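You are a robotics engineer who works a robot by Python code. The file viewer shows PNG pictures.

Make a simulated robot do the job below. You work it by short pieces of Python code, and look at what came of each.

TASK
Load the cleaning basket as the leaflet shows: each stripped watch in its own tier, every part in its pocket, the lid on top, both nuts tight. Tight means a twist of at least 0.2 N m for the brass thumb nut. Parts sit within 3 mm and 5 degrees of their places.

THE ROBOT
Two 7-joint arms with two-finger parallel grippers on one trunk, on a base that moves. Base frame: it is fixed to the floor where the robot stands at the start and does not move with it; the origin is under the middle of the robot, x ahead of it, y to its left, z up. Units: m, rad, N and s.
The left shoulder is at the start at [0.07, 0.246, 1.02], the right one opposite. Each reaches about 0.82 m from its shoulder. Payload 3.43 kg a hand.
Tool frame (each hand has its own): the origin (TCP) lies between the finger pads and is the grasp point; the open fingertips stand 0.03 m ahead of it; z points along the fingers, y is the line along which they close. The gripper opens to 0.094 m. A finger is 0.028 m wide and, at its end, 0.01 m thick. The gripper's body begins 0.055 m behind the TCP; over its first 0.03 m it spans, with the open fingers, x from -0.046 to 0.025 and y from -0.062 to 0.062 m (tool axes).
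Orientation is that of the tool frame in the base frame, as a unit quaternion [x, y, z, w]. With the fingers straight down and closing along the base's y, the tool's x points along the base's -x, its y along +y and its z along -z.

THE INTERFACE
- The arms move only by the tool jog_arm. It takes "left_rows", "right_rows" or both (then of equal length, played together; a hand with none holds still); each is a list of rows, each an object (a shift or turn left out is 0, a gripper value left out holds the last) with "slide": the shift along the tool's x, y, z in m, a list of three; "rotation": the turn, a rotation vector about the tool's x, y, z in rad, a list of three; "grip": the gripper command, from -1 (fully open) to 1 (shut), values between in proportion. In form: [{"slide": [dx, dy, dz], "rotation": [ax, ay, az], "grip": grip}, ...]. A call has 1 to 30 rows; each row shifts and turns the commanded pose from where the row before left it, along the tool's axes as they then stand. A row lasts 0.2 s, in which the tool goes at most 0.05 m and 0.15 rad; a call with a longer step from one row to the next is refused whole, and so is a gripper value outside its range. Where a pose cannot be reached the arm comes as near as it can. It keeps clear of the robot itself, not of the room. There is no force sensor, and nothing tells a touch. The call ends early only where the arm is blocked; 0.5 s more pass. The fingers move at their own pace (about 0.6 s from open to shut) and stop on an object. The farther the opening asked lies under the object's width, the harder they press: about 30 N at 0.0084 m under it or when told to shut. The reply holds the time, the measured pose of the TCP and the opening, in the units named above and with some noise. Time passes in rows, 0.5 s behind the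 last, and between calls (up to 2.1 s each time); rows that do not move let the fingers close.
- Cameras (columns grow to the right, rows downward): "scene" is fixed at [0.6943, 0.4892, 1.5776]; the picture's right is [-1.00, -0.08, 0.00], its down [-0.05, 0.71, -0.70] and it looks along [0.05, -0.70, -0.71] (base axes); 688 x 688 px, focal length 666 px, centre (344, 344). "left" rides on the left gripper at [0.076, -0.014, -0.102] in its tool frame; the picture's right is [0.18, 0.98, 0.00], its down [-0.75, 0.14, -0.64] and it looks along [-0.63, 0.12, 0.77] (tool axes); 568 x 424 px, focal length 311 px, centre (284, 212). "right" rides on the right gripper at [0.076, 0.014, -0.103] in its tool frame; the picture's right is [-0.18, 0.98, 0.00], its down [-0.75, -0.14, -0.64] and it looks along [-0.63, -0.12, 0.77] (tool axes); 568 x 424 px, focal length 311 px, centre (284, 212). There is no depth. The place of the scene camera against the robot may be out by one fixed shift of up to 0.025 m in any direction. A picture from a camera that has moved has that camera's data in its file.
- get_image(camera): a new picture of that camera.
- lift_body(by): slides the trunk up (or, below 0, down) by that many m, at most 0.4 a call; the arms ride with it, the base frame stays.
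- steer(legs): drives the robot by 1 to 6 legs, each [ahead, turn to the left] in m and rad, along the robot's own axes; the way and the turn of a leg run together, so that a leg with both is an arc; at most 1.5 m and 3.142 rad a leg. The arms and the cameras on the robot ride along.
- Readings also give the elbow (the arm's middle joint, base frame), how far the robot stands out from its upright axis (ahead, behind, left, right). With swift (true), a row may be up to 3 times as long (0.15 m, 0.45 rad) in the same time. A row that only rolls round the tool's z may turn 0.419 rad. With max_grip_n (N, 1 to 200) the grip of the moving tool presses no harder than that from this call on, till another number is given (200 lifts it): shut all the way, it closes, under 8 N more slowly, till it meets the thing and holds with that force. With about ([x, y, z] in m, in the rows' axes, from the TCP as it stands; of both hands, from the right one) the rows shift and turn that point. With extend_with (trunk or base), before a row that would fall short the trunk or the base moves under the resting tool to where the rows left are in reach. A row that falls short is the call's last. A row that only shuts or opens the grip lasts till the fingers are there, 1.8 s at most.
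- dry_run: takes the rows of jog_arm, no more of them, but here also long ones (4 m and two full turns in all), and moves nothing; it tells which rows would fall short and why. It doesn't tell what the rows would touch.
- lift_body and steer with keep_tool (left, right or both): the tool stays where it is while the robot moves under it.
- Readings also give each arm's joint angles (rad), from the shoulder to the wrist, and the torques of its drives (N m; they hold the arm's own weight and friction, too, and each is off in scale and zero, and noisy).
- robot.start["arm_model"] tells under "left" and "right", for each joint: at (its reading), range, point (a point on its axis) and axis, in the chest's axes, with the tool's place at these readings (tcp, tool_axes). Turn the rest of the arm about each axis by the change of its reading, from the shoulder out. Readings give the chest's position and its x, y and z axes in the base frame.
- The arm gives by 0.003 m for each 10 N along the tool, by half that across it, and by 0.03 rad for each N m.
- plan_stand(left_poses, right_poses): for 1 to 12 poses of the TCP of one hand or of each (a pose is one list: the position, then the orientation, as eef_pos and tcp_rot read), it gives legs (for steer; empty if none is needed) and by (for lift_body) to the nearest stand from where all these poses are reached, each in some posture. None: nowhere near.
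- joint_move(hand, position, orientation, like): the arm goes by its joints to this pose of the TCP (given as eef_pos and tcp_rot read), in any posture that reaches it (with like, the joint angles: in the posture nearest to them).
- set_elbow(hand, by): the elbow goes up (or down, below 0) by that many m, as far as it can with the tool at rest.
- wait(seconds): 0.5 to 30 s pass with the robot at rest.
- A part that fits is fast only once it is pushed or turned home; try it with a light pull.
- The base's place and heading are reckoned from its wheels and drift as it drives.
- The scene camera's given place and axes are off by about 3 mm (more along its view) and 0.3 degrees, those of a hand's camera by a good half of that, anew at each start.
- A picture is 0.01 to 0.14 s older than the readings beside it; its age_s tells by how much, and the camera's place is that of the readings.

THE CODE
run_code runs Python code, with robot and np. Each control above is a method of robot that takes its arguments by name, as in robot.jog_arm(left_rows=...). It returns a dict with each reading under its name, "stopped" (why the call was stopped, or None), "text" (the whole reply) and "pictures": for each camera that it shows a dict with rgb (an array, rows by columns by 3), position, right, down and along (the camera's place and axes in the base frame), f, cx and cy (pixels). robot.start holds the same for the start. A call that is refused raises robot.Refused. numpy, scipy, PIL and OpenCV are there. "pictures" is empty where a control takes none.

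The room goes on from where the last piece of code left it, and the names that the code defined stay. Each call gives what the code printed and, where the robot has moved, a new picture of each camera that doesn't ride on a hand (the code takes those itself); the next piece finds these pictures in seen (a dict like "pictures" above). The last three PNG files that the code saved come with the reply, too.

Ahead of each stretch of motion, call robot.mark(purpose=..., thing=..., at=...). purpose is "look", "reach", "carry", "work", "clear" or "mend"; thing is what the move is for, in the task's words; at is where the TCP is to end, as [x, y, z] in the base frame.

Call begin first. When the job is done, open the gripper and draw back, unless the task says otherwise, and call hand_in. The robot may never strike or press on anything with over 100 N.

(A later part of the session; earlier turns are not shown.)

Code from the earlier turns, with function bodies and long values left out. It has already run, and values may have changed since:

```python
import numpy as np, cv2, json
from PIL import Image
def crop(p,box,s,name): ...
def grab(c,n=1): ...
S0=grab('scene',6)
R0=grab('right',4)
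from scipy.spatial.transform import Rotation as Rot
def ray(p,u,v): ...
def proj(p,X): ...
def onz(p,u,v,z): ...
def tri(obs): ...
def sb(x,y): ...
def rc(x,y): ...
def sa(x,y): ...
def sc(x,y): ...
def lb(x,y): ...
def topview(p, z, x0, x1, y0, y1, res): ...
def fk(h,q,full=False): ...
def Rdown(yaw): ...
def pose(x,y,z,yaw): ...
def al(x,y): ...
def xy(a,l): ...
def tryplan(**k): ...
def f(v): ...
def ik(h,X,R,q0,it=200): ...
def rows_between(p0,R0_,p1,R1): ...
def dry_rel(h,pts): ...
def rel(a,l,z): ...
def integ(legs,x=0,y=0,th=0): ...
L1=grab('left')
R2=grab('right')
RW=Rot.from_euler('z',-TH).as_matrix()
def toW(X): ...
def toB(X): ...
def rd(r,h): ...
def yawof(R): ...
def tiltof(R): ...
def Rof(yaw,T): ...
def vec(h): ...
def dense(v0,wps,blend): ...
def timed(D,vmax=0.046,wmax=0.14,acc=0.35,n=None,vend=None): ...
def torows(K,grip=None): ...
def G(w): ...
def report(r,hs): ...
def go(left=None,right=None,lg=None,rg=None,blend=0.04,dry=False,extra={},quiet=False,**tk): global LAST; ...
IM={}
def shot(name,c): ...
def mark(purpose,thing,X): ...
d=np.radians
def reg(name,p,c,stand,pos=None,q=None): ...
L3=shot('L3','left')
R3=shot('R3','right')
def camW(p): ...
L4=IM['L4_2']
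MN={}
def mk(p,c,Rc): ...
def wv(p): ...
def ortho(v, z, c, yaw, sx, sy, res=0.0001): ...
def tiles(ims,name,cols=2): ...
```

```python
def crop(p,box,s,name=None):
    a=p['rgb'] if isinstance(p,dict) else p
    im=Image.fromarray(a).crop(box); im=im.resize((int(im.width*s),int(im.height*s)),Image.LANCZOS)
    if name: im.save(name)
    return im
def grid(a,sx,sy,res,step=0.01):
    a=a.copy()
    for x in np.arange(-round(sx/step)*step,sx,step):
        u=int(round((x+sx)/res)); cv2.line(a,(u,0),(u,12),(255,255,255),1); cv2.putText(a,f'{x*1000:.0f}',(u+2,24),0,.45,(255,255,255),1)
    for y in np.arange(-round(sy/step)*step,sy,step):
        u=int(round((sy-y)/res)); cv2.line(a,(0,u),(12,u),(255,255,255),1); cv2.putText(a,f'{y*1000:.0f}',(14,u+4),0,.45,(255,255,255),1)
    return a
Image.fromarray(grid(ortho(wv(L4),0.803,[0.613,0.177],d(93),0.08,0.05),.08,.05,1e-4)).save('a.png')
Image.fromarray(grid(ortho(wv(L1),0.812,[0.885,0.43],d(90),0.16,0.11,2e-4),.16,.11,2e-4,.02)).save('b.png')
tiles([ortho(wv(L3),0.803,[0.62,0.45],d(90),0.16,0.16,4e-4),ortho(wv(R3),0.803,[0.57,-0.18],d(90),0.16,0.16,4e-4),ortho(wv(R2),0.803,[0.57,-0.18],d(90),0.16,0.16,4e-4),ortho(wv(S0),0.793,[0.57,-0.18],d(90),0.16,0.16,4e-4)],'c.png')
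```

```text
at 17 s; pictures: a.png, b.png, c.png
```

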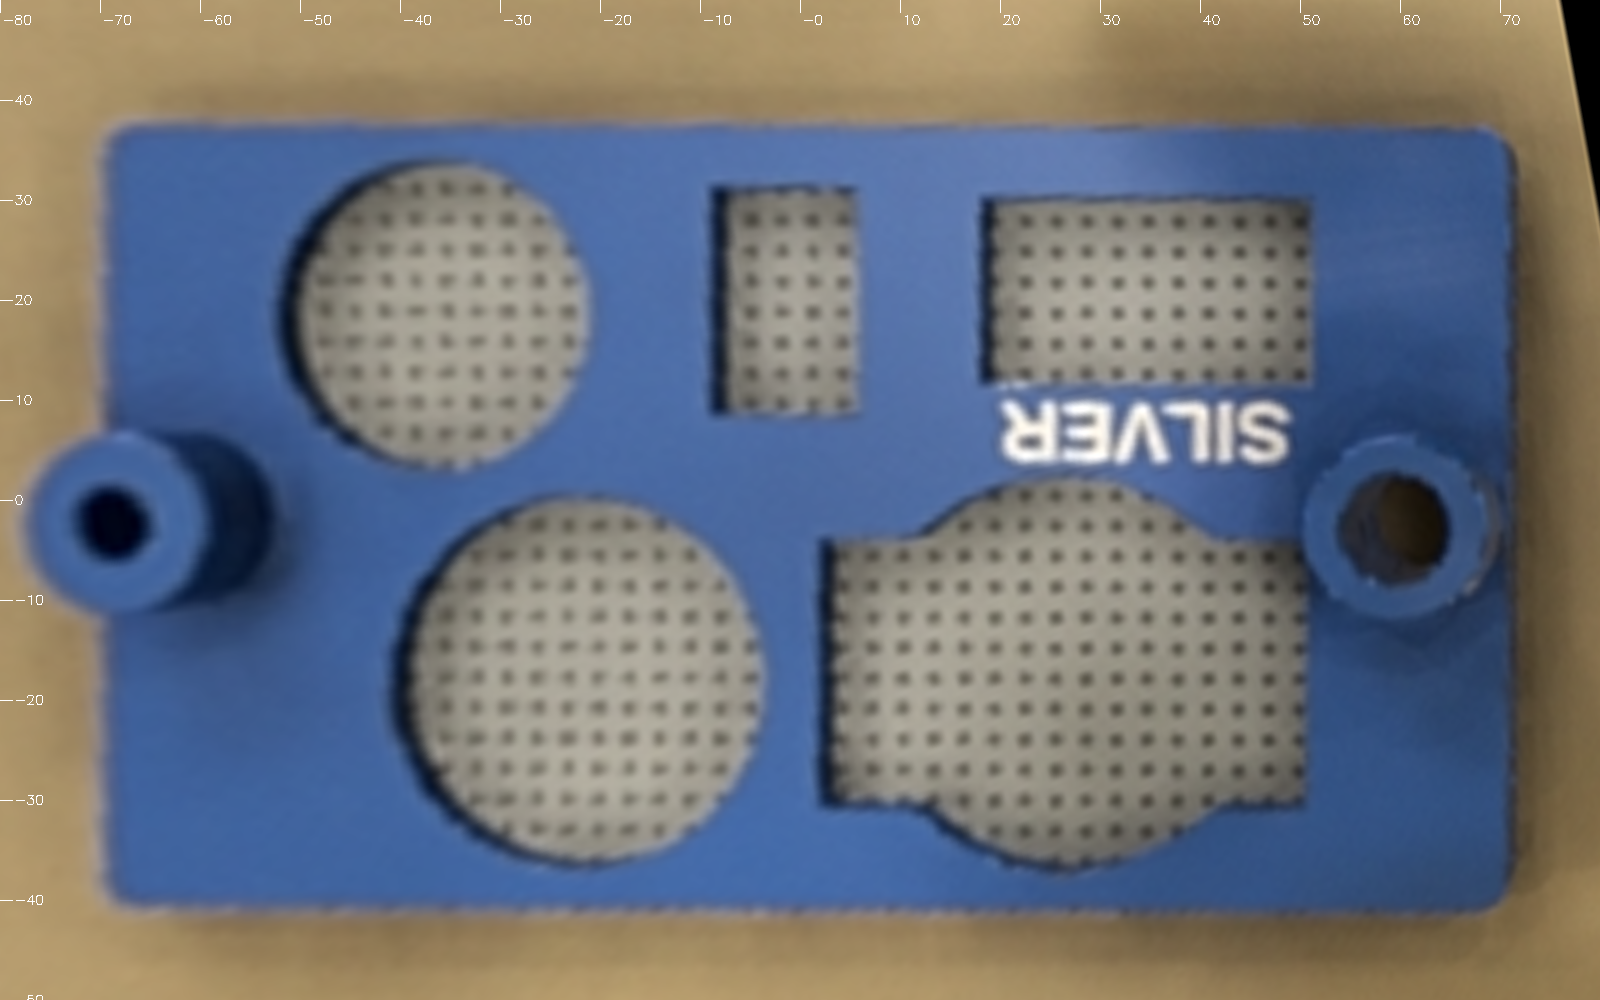

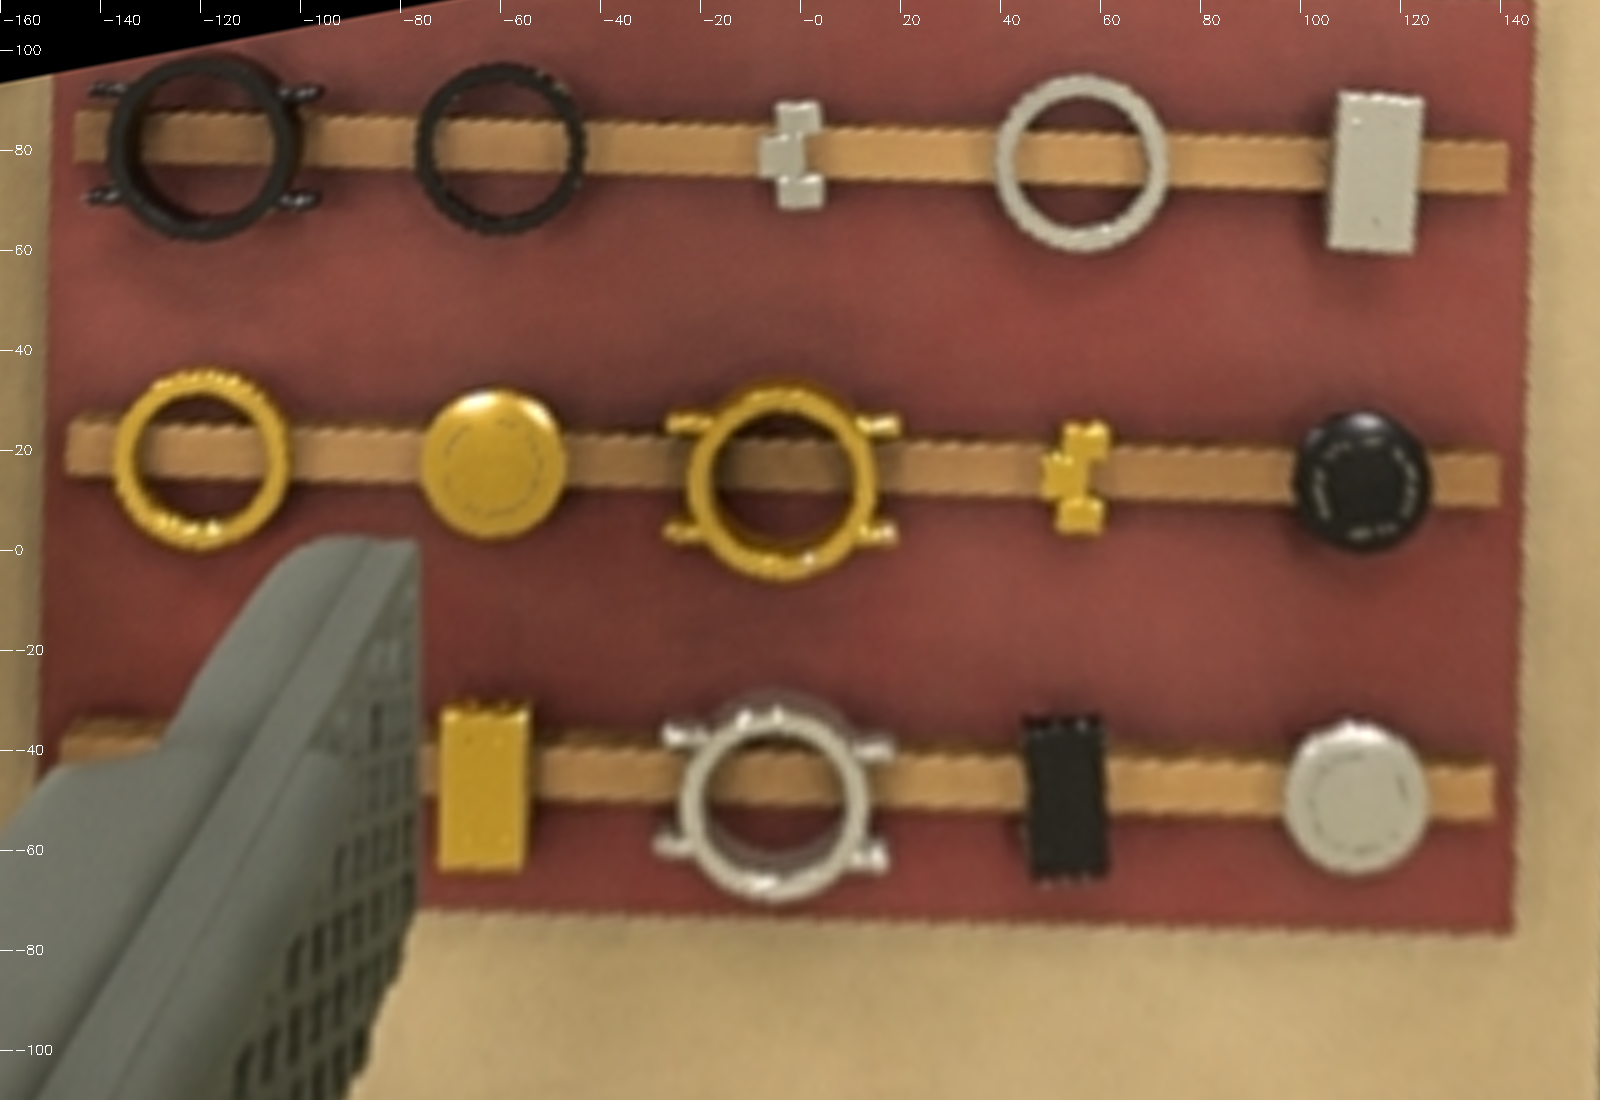

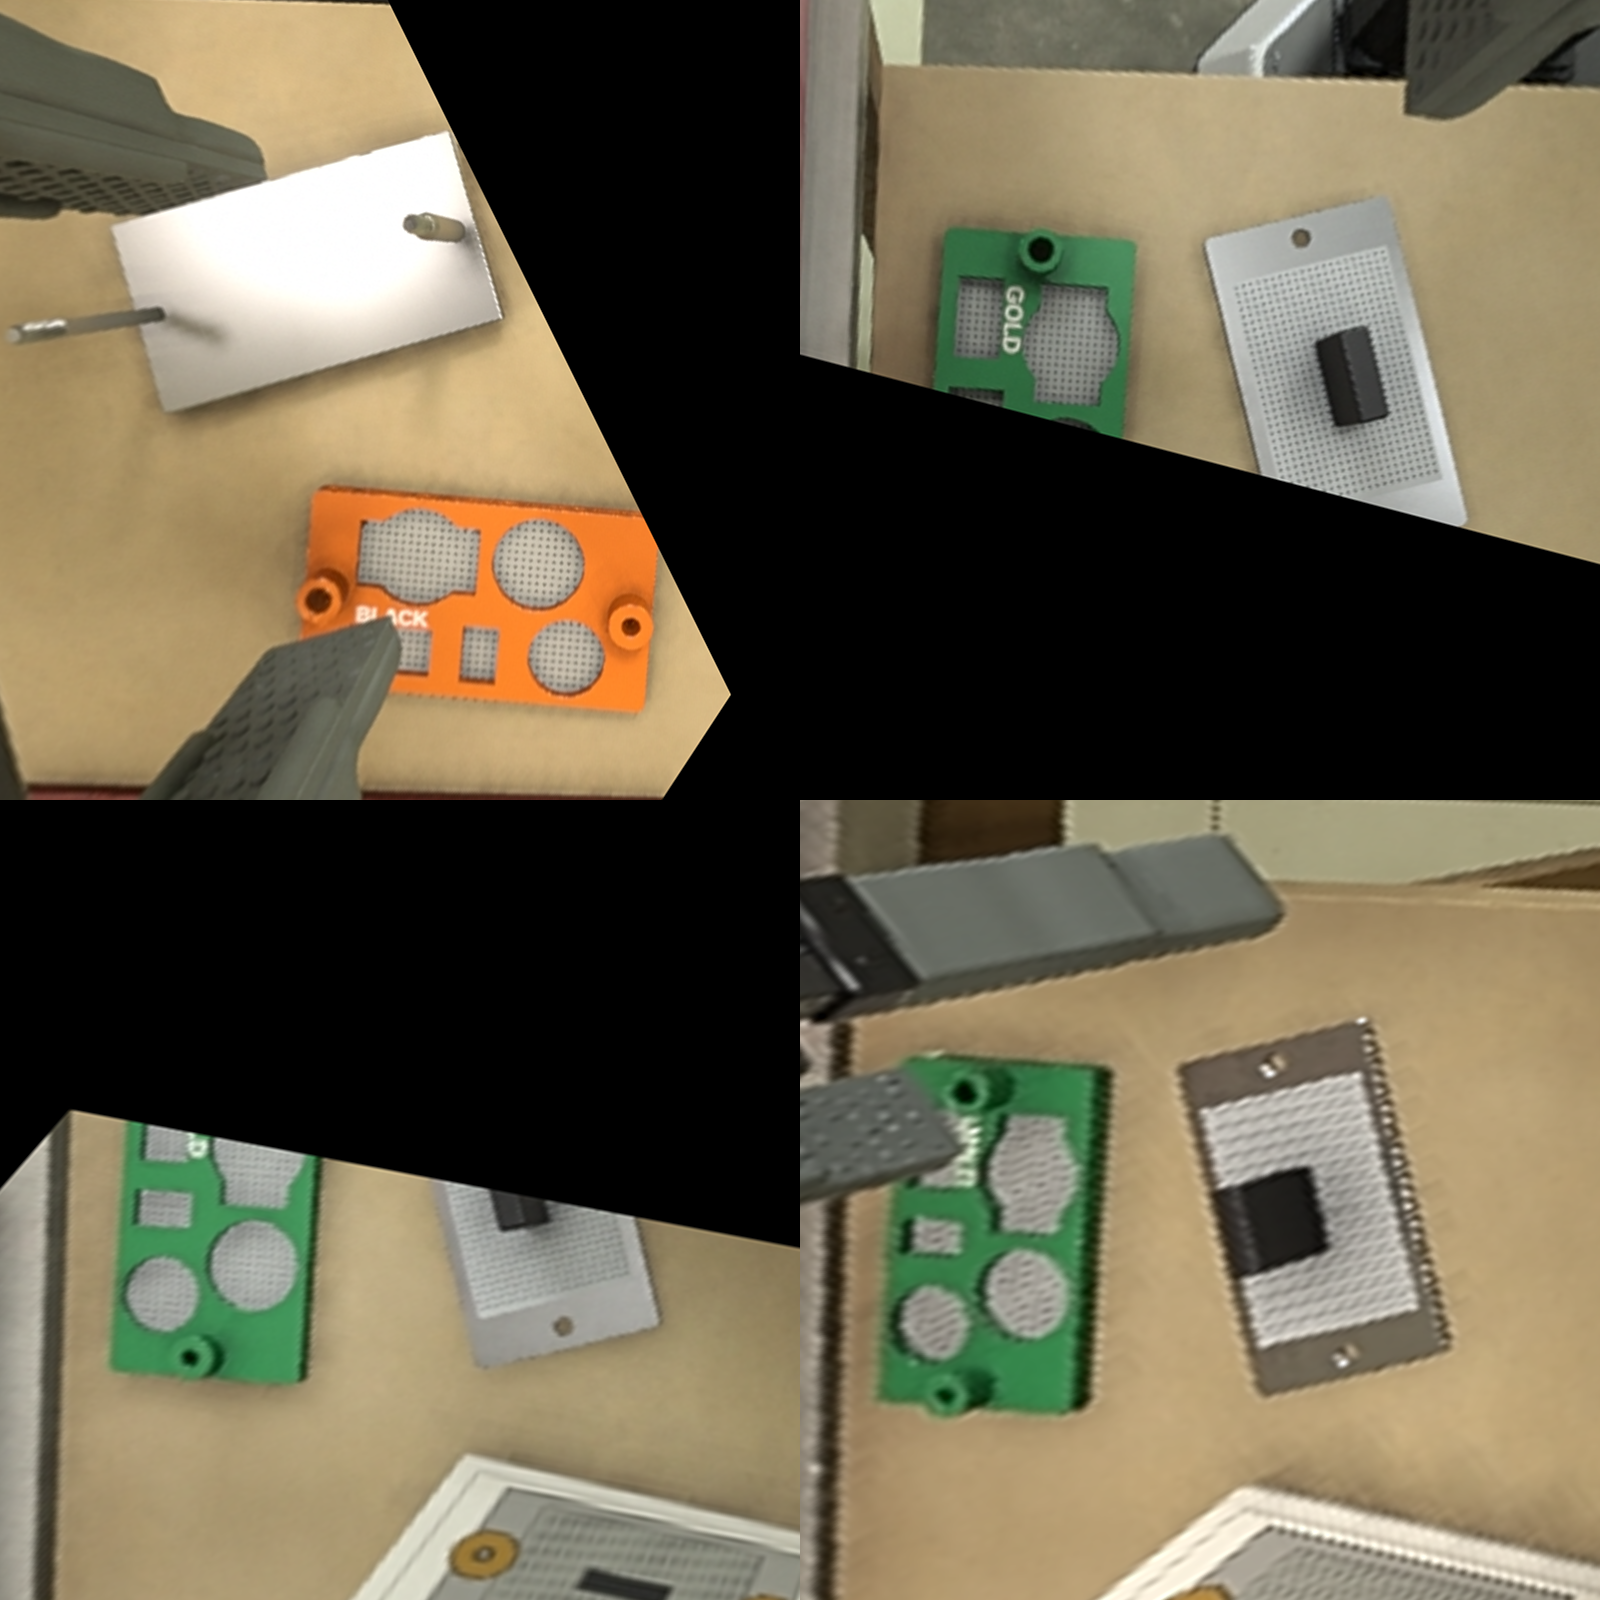

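```python
from scipy.ndimage import map_coordinates, gaussian_filter
from scipy.sparse import lil_matrix
# ---- everything below in mm, work frame ----
def circ(cx,cy,r,n,sg=1,a0=0,a1=2*np.pi):
    t=a0+(a1-a0)*(np.arange(n)+.5)/n; u=np.stack([np.cos(t),np.sin(t)],1); return np.array([cx,cy])+r*u,sg*u
def line(x0,y0,x1,y1,nx,ny,n):
    t=((np.arange(n)+.5)/n)[:,None]; return np.array([x0,y0])*(1-t)+np.array([x1,y1])*t,np.tile([nx,ny],(n,1)).astype(float)
def cat(*a): return np.vstack([x[0] for x in a]),np.vstack([x[1] for x in a])
def rect(cx,cy,hx,hy,nx,ny,sg=1,m=1.2):
    P,N=cat(line(-hx+m,hy,hx-m,hy,0,1,nx),line(-hx+m,-hy,hx-m,-hy,0,-1,nx),line(hx,-hy+m,hx,hy-m,1,0,ny),line(-hx,-hy+m,-hx,hy-m,-1,0,ny))
    return P+[cx,cy],sg*N
def E(tag,PN,zt,zb): return dict(tag=tag,P=PN[0],N=PN[1],zt=zt,zb=zb)
def cyl(tag,cx,cy,r,z0,z1,n): return dict(tag=tag,cyl=(cx,cy,r,z0,z1,n))
def m_tier(s):
    t,f=s['t'],s['f']; cx,cy,hx,hy=s['cax'],s['cay'],s['cahx'],s['cahy']
    es=[E('out',rect(0,0,s['L']/2,s['W']/2,36,20,1,4),t,0),
        E('back',circ(s['bax'],s['bay'],s['bar'],32,-1),t,f),E('bezel',circ(s['bex'],s['bey'],s['ber'],36,-1),t,f),
        E('link',rect(s['lix'],s['liy'],s['lihx'],s['lihy'],6,9,-1,1.5),t,f),E('clasp',rect(s['clx'],s['cly'],s['clhx'],s['clhy'],12,7,-1,1.5),t,f),
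        E('case',cat(circ(cx,cy,s['car'],9,-1,d(52),d(128)),circ(cx,cy,s['car'],9,-1,d(232),d(308)),line(cx+hx,cy-hy+1.5,cx+hx,cy+hy-1.5,-1,0,9),line(cx-hx,cy-hy+1.5,cx-hx,cy+hy-1.5,1,0,9),
              *[line(cx+a*16.5,cy+b*hy,cx+a*(hx-1.5),cy+b*hy,0,-b,3) for a in(-1,1) for b in(-1,1)]),t,f),
        E('hb',circ(s['hx'],0,s['rB'],20,-1),s['hb'],s['hb']),E('hs',circ(-s['hx'],0,s['rS'],16,-1),s['hb'],s['hb'])]
    oc=[('hb',circ(s['hx'],0,9,12)[0],t,s['hb']),('hs',circ(-s['hx'],0,9,12)[0],t,s['hb'])]
    return es,oc
def m_base(s):
    hx=SH['tier']['hx']
    es=[E('out',rect(0,0,s['L']/2,s['W']/2,36,20,1,3),s['t'],s['t']),cyl('pB',hx,0,s['rB'],s['t']+5,s['hs']-4,10),cyl('pS',-hx,0,s['rS'],s['t']+5,s['h']-16,12)]
    oc=[('pB',circ(hx,0,5,8)[0],s['t'],s['h']),('pS',circ(-hx,0,3,8)[0],s['t'],s['h'])]
    return es,oc
def m_lid(s):
    hx=SH['tier']['hx']
    es=[E('out',rect(0,0,s['L']/2,s['W']/2,30,18,1,4),s['t'],s['t']/2),E('h1',circ(hx,0,s['r'],14,-1),s['t'],s['t']/2),E('h2',circ(-hx,0,s['r'],14,-1),s['t'],s['t']/2),
        E('handle',rect(0,0,s['hx'],s['hy'],12,5,1,1.5),s['hh'],s['t'])]
    return es,[('handle',rect(0,0,s['hx'],s['hy'],2,2,1,-4)[0],s['t'],s['hh'])]
def m_mat(s):
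    es=[E('out',rect(0,0,s['L']/2,s['W']/2,50,30,1,4),s['t'],0)]
    for k in(-1,0,1): es.append(E(f'rail{k}',rect(0,k*s['dy']+s['y0'],s['rl']/2,s['rw']/2,70,3,1,2),s['h'],s['t']))
    return es,[]
def m_back(s): return [E('out',circ(0,0,s['r'],40),s['h'],s['b'])],[('out',circ(0,0,s['r'],12)[0],0,s['h'])]
def m_bezel(s): return [E('out',circ(0,0,s['r'],44),s['h'],s['b']),E('in',circ(0,0,s['ri'],32,-1),s['h'],s['b'])],[('*',circ(0,0,s['r'],12)[0],0,s['h'])]
def m_case(s):
    o=cat(circ(0,0,s['r'],14,1,d(50),d(130)),circ(0,0,s['r'],14,1,d(230),d(310)),circ(0,0,s['r'],6,1,d(-20),d(20)),circ(0,0,s['r'],6,1,d(160),d(200)))
    lug=cat(*[line(a*18,b*s['ly']+c*s['lw'],a*(s['lx']-1),b*s['ly']+c*s['lw'],0,c,3) for a in(-1,1) for b in(-1,1) for c in(-1,1)],*[line(a*s['lx'],b*s['ly']-.3,a*s['lx'],b*s['ly']+.3,a,0,2) for a in(-1,1) for b in(-1,1)])
    return [E('out',o,s['h'],s['b']),E('in',circ(0,0,s['ri'],32,-1),s['h'],s['b']),E('lug',lug,s['lt'],s['lb'])],[('*',np.vstack([circ(0,0,s['r'],12)[0],[[a*s['lx'],b*12] for a in(-1,1) for b in(-1,1)]]),0,s['h'])]
def m_clasp(s): return [E('out',rect(0,0,s['hx'],s['hy'],16,8,1,1.5),s['h'],s['b'])],[('*',rect(0,0,s['hx'],s['hy'],2,2,1,-6)[0],0,s['h'])]
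def m_link(s):
    # frame as in the tier: middle piece toward -x
    hx,hy,a,m=s['hx'],s['hy'],s['a'],s['m']
    o=cat(*[line(hx,b*(m+1.2),hx,b*(hy-1.2),1,0,4) for b in(-1,1)],*[line(-hx+a,b*(m+1.2),-hx+a,b*(hy-1.2),-1,0,4) for b in(-1,1)],*[line(-hx+a+1.2,b*hy,hx-1.2,b*hy,0,b,6) for b in(-1,1)],line(-hx,-m+1.2,-hx,m-1.2,-1,0,5),line(hx-a,-m+1.5,hx-a,m-1.5,1,0,3))
    return [E('out',o,s['h'],s['b'])],[('*',rect(0,0,hx,hy,2,2,1,-4)[0],0,s['h'])]
def m_nut(s): return [E('out',circ(0,0,s['r'],40),s['h'],s['b']),E('in',circ(0,0,s['ri'],14,-1),s['h'],s['h'])],[('*',circ(0,0,s['r'],12)[0],0,s['h'])]
MODEL=dict(tier=m_tier,base=m_base,lid=m_lid,mat=m_mat,back=m_back,bezel=m_bezel,case=m_case,clasp=m_clasp,link=m_link,nut=m_nut)
SH=dict(tier=dict(L=140,W=78,t=4,f=1.5,hx=61,hb=13,rB=5.4,rS=3.6,bax=-37,bay=20.3,bar=15.4,bex=-22.7,bey=-16.1,ber=18.5,lix=-2.2,liy=21.7,lihx=7.4,lihy=11.4,clx=33.8,cly=22.7,clhx=16.5,clhy=9.3,cax=25.5,cay=-15.2,car=19.5,cahx=24.3,cahy=13.4),
 base=dict(L=140,W=78,t=4,rB=5,rS=3,hs=46,h=60),lid=dict(L=140,W=78,t=2,r=3.6,hx=18,hy=6,hh=22),
 mat=dict(L=296,W=190,t=2,dy=63,y0=0,rl=286,rw=10,h=8),back=dict(r=14.5,h=3.5,b=0.3),bezel=dict(r=17.5,ri=13.7,h=3.5,b=0.3),
 case=dict(r=18.5,ri=14.5,h=9,b=0.3,lx=23,ly=10.7,lw=1.6,lt=6,lb=3),clasp=dict(hx=15.7,hy=8.5,h=4,b=0.3),link=dict(hx=6.5,hy=10.6,a=3.8,m=4,h=4,b=0.3),nut=dict(r=13,ri=2.7,h=10,b=0))
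GL=dict(zt=798.)
OB={}
def ob(name,kind,x,y,yaw,on='table'): OB[name]=dict(kind=kind,x=float(x),y=float(y),yaw=float(yaw),on=on)
ob('blue','tier',614.9,177.7,93); ob('orange','tier',699,482,-94); ob('green','tier',572,-250,176.5); ob('base','base',568,413,106); ob('lid','lid',568,-125,14)
ob('mat','mat',869,427,88.8)
def fromb(u,v): return 885-(110-v*.2),430+(u*.2-160)
for n_,k,u,v,yw in [('Kcase','case',203,147,90),('Kbezel','bezel',500,149,0),('Slink','link',791,155,90),('Sbezel','bezel',1081,162,0),('Sclasp','clasp',1375,172,-2),('Gbezel','bezel',202,456,0),('Gback','back',493,462,0),('Gcase','case',783,478,90),('Glink','link',1074,477,87),('Kback','back',1362,483,0),('Gclasp','clasp',484,786,0),('Scase','case',775,795,87),('Kclasp','clasp',1066,797,2),('Sback','back',1357,796,0),('Klink','link',195,778,90)]:
    ob(n_,k,*fromb(u,v),yw,'rail')
for n_,uv in (('nut1',(934/3.5,452/3.5)),('nut2',(759/3.5,387/3.5))):
    X=onz(wv(R0),*uv,0.81)*1000; ob(n_,'nut',X[0],X[1],0)
def zof(o):
    return GL['zt'] if o['on']=='table' else GL['zt']+SH['mat']['h'] if o['on']=='rail' else GL['zt']+o['dz']
def Rz(a): c,s=np.cos(a),np.sin(a); return np.array([[c,-s,0],[s,c,0],[0,0,1.]])
def rv(v): return cv2.Rodrigues(np.array(v,float))[0]
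def opose(o): return np.array([o['x'],o['y'],zof(o)]),Rz(d(o['yaw']))
def z6(): return dict(x=0.,y=0.,z=0.,rx=0.,ry=0.,rz=0.)   # mm, mrad
def v6(q): return np.array([q['x'],q['y'],q['z']]),rv(np.array([q['rx'],q['ry'],q['rz']])/1000)
MC={k:z6() for k in('left','right','scene')}; MC['scene'].update(x=-13.,y=2.,z=6.)
SD={0:dict(x=0.,y=0.,rz=0.),1:dict(x=0.,y=0.,rz=0.)}
def prep(p):
    if 'dl' in p: return
    p['dl']=z6(); p['F']=gaussian_filter(p['rgb'].astype(np.float32),(0.5,0.5,0))
    c,Rc=camW(p); U,_,Vt=np.linalg.svd(Rc); Rc=U@Vt; p['c0']=(c*1000,Rc)
    if p['cam']!='scene':
        mt,mR=MN[p['cam']]; R2_=Rc@mR.T; t2=c-R2_@mt
        p['tc']=(t2*1000,R2_); p['t0']=((t2+p['tp'])*500,Rot.from_matrix([R2_,p['tR']]).mean().as_matrix())
def toolpose(p):
    t,R=p['t0']; dt,dR=v6(p['dl']); t=t+dt; R=dR@R
    s=SD[p['stand']]; Q=Rz(s['rz']/1000); c=np.array([570.,410,0])
    return Q@(t-c)+c+[s['x'],s['y'],0],Q@R
def mount(h):
    mt,mR=MN[h]; dt,dR=v6(MC[h]); return mt*1000+dt,dR@mR
def campose(p):
    if p['cam']=='scene':
        c,R=p['c0']; dt,dR=v6(MC['scene']); return c+dt,dR@R
    t,R=toolpose(p); mt,mR=mount(p['cam']); return t+R@mt,R@mR
def view(p): return mk(p,*campose(p))
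def pj(p,cam,X):
    q=(X-cam[0])@cam[1]; return np.stack([p['cx']+p['f']*q[...,0]/q[...,2],p['cy']+p['f']*q[...,1]/q[...,2]],-1)
def samples(o,pose_,cam):
    es,oc=MODEL[o['kind']](SH[o['kind']]); t,R=pose_; c=R.T@(cam[0]-t); Ps=[];Ns=[];ZT=[];ZB=[];tags=[]
    for e in es:
        if 'cyl' in e:
            cx,cy,r_,z0,z1,n=e['cyl']; v=c[:2]-[cx,cy]; D=np.linalg.norm(v); a=np.arctan2(v[1],v[0]); b=np.arccos(min(1,r_/D))
            N=np.repeat([[np.cos(a+b),np.sin(a+b)],[np.cos(a-b),np.sin(a-b)]],n,0); P=[cx,cy]+r_*N; zt=zb=np.tile(np.linspace(z0,z1,n),2)
        else: P,N=e['P'],e['N']; zt=np.full(len(P),e['zt'],float); zb=np.full(len(P),e['zb'],float)
        Ps.append(P);Ns.append(N);ZT.append(zt);ZB.append(zb);tags+=[e['tag']]*len(P)
    return np.vstack(Ps),np.vstack(Ns),np.concatenate(ZT),np.concatenate(ZB),tags,c
def fingermask(p):
    M=np.zeros(p['rgb'].shape[:2],np.uint8)
    if p['cam']=='scene':
        for poly in p.get('hide',[]): cv2.fillPoly(M,[np.int32(poly)],1)
        return M
    cam=mount(p['cam']); w=p['w']*500+1
    for sg in(-1,1):
        for (hx,y0,y1,z0,z1) in((14.3,w,w+10.5,30,5),(17,w-1.5,w+15,13,-55)):
            X=np.array([[x,sg*y,z] for x in(-hx,hx) for y in(y0,y1) for z in(z0,z1)])
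            cv2.fillConvexPoly(M,cv2.convexHull(np.int32(np.round(pj(p,cam,X)-.5))),1)
    cv2.fillPoly(M,[np.int32([[0,224],[568,292],[568,424],[0,424]] if p['cam']=='left' else [[0,290],[568,220],[568,424],[0,424]])],1)
    for poly in p.get('hide',[]): cv2.fillPoly(M,[np.int32(poly)],1)
    return cv2.dilate(M,np.ones((5,5),np.uint8))
def posein(p,name):
    h=p.get('held',{})
    if name in h:
        t,R=toolpose(p); q=h[name]; return t+R@np.array([q['x'],q['y'],q['z']]),R@rv(np.array([q['rx'],q['ry'],0])/1000)@np.diag([1.,-1,-1])@Rz(d(q['yaw']))
    return opose(OB[name])
def measure(p,names,rng=3.,occl=None):
    prep(p); cam=campose(p); FM=fingermask(p); H_,W_=FM.shape; occ=[]
    for n in (occl if occl is not None else names):
        o=OB[n]; t,R=posein(p,n)
        es,oc=MODEL[o['kind']](SH[o['kind']])
        if o['kind'] in('tier','lid'): oc=oc+[('*',np.array([[a*70,b*39] for a in(-1,1) for b in(-1,1)]),0,SH[o['kind']]['t'])]
        for tag,P,z0,z1 in oc:
            X=np.vstack([np.c_[P,np.full(len(P),z)] for z in(z0,z1)])@R.T+t
            if ((X-cam[0])@cam[1][:,2]).min()<20: continue
            M=np.zeros_like(FM); cv2.fillConvexPoly(M,cv2.convexHull(np.int32(np.round(np.clip(pj(p,cam,X),-3000,3000)-.5))),1)
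            occ.append((n,tag,t[2]+z1,cv2.dilate(M,np.ones((5,5),np.uint8))))
    out=[]
    for n in names:
        t,R=posein(p,n); P,N,zt,zb,tags,c=samples(OB[n],(t,R),cam); tags=np.array(tags)
        top=((c[:2]-P)*N).sum(1)<0; z=np.where(top,zt,zb)
        X=np.c_[P,z]@R.T+t; uv=pj(p,cam,X); T=np.c_[-N[:,1],N[:,0],0*z]; N3=np.c_[N,0*z]
        iscyl=np.isin(tags,['pB','pS']); T[iscyl]=[0,0,1]
        tg=pj(p,cam,X+.2*T@R.T)-uv; nn=np.stack([tg[:,1],-tg[:,0]],1); nn/=np.linalg.norm(nn,axis=1)[:,None]+1e-12
        nn*=np.sign(((pj(p,cam,X+.2*N3@R.T)-uv)*nn).sum(1))[:,None]
        ok=(uv[:,0]>3)&(uv[:,0]<W_-3)&(uv[:,1]>3)&(uv[:,1]<H_-3)&((X-cam[0])@cam[1][:,2]>20)
        ui=np.clip(uv[:,0].astype(int),0,W_-1); vi=np.clip(uv[:,1].astype(int),0,H_-1); ok&=FM[vi,ui]==0
        for on,otag,oz,M in occ:
            if on==n: 
                if otag in('*','out'): continue
                ok&=~((M[vi,ui]>0)&(tags!=otag)&(X[:,2]<oz-.5))
            else: ok&=~((M[vi,ui]>0)&(X[:,2]<oz-.5)&(t[2]+zt<oz-.5))
        sk=p.get('skip',{}).get(n)
        if sk: ok&=~np.isin(tags,sk)
        idx=np.where(ok)[0]
        if len(idx)<4: continue
        ss=np.arange(-rng-1.5,rng+1.51,.25); prof=0
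        for k in(-.7,0,.7):
            Q=uv[idx,None]+nn[idx,None]*ss[None,:,None]+k*np.stack([-nn[idx,1],nn[idx,0]],1)[:,None]-.5
            prof=prof+np.stack([map_coordinates(p['F'][...,ch],[Q[...,1],Q[...,0]],order=1,mode='nearest') for ch in range(3)],-1)/3
        a=prof[:,(ss<-1)&(ss>-rng-.6)].mean(1); b=prof[:,(ss>1)&(ss<rng+.6)].mean(1); ax=b-a; con=np.linalg.norm(ax,axis=1); ax/=con[:,None]+1e-9
        y=(prof*ax[:,None]).sum(-1); g=y[:,4:]-y[:,:-4]; sg=ss[2:-2]
        gw=g*np.exp(-.5*(sg/(rng*1.1))**2); gw[:,np.abs(sg)>rng]=-1e9; k=gw.argmax(1); ar=np.arange(len(idx))
        W5=np.clip(k[:,None]+np.arange(-4,5),0,len(sg)-1); gg=np.clip(g[ar[:,None],W5]-.4*g[ar,k][:,None],0,None)
        s=(gg*sg[W5]).sum(1)/(gg.sum(1)+1e-9); good=(con>14)&(g[ar,k]>5)&(np.abs(s)<rng-.2)
        idx=idx[good]
        if len(idx)<4: continue
        out.append(dict(p=p,n=n,idx=idx,top=top[idx],m=uv[idx]+nn[idx]*s[good,None],nn=nn[idx],w=np.minimum(1,con[good]/60),tags=tags[idx]))
    return out
def resid(m):
    p=m['p']; cam=campose(p); t,R=posein(p,m['n']); P,N,zt,zb,_,c=samples(OB[m['n']],(t,R),cam); i=m['idx']
    X=np.c_[P[i],np.where(m['top'],zt[i],zb[i])]@R.T+t
    return ((pj(p,cam,X)-m['m'])*m['nn']).sum(1)
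def deps(m):
    p=m['p']; o=OB[m['n']]; s=[id(SH[o['kind']]),id(o),id(GL),id(MC[p['cam']]),id(p['dl']),id(SD[p['stand']])]
    if o['on']=='rail': s.append(id(SH['mat']))
    if o['kind'] in('base','lid'): s.append(id(SH['tier']))
    if m['n'] in p.get('held',{}): s.append(id(p['held'][m['n']]))
    return set(s)
def solve(ms,vars_,extra=None,iters=4,sig=0.5,cov=False):
    # vars_: (dict,key,prior mean,prior sigma)
    dp=[deps(m) for m in ms]; off=np.r_[0,np.cumsum([len(m['idx']) for m in ms])].astype(int); w0=np.concatenate([m['w'] for m in ms]+[[]])
    mu=np.array([v[2] for v in vars_],float); sg=np.array([v[3] for v in vars_],float)
    for it in range(iters):
        r0=np.concatenate([resid(m) for m in ms]+[[]]); e0=extra() if extra else np.zeros(0)
        J=np.zeros((len(r0),len(vars_))); Je=np.zeros((len(e0),len(vars_)))
        for j,(D,k,_,_) in enumerate(vars_):
            v=D[k]; D[k]=v+.01
            for a,m in enumerate(ms):
                if id(D) in dp[a]: J[off[a]:off[a+1],j]=(resid(m)-r0[off[a]:off[a+1]])/.01
            if extra: Je[:,j]=(extra()-e0)/.01
            D[k]=v
        x=np.array([D[k] for D,k,_,_ in vars_],float); dx=np.zeros(len(x))
        for irls in range(6):
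            rr=r0+J@dx; sc=max(0.35,1.5*np.median(np.abs(rr))) if len(rr) else 1
            w=w0**2/(1+(rr/sc)**2)/sig**2
            A=J.T@(J*w[:,None])+Je.T@Je+np.diag(1/sg**2); b=J.T@(w*r0)+Je.T@e0+(x-mu)/sg**2
            dx=-np.linalg.solve(A,b)
        for (D,k,_,_),v in zip(vars_,x+dx): D[k]=float(v)
        if np.abs(dx).max()<.02: break
    return np.sqrt(np.diag(np.linalg.inv(A)))
def overlay(p,names,box=None,s=3,ms=None):
    prep(p); cam=campose(p); box=box or (0,0,p['rgb'].shape[1],p['rgb'].shape[0]); a=np.array(crop(p,box,s))
    for n in names:
        t,R=posein(p,n); P,N,zt,zb,tags,c=samples(OB[n],(t,R),cam); top=((c[:2]-P)*N).sum(1)<0
        for u in pj(p,cam,np.c_[P,np.where(top,zt,zb)]@R.T+t):
            if np.abs(u).max()<3000: cv2.circle(a,tuple(np.int32(((u-box[:2])*s-.5)*8)),10,(0,255,255),-1,cv2.LINE_AA,3)
    for m in ms or []:
        if m['p'] is p:
            for u in m['m']: cv2.circle(a,tuple(np.int32(((u-box[:2])*s-.5)*8)),8,(255,0,255),-1,cv2.LINE_AA,3)
    return a
IM['L4']=L4
ALL=list(OB)
tiles([overlay(IM[k],ALL,(0,0,568,300),1.5) for k in['L0','R0','L1','R1','L2','R2','L3','R3']],'a.png')
Image.fromarray(overlay(S0,ALL,(60,200,660,560),2.6)).save('b.png')
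```

```text
at 17 s; pictures: a.png, b.png
```

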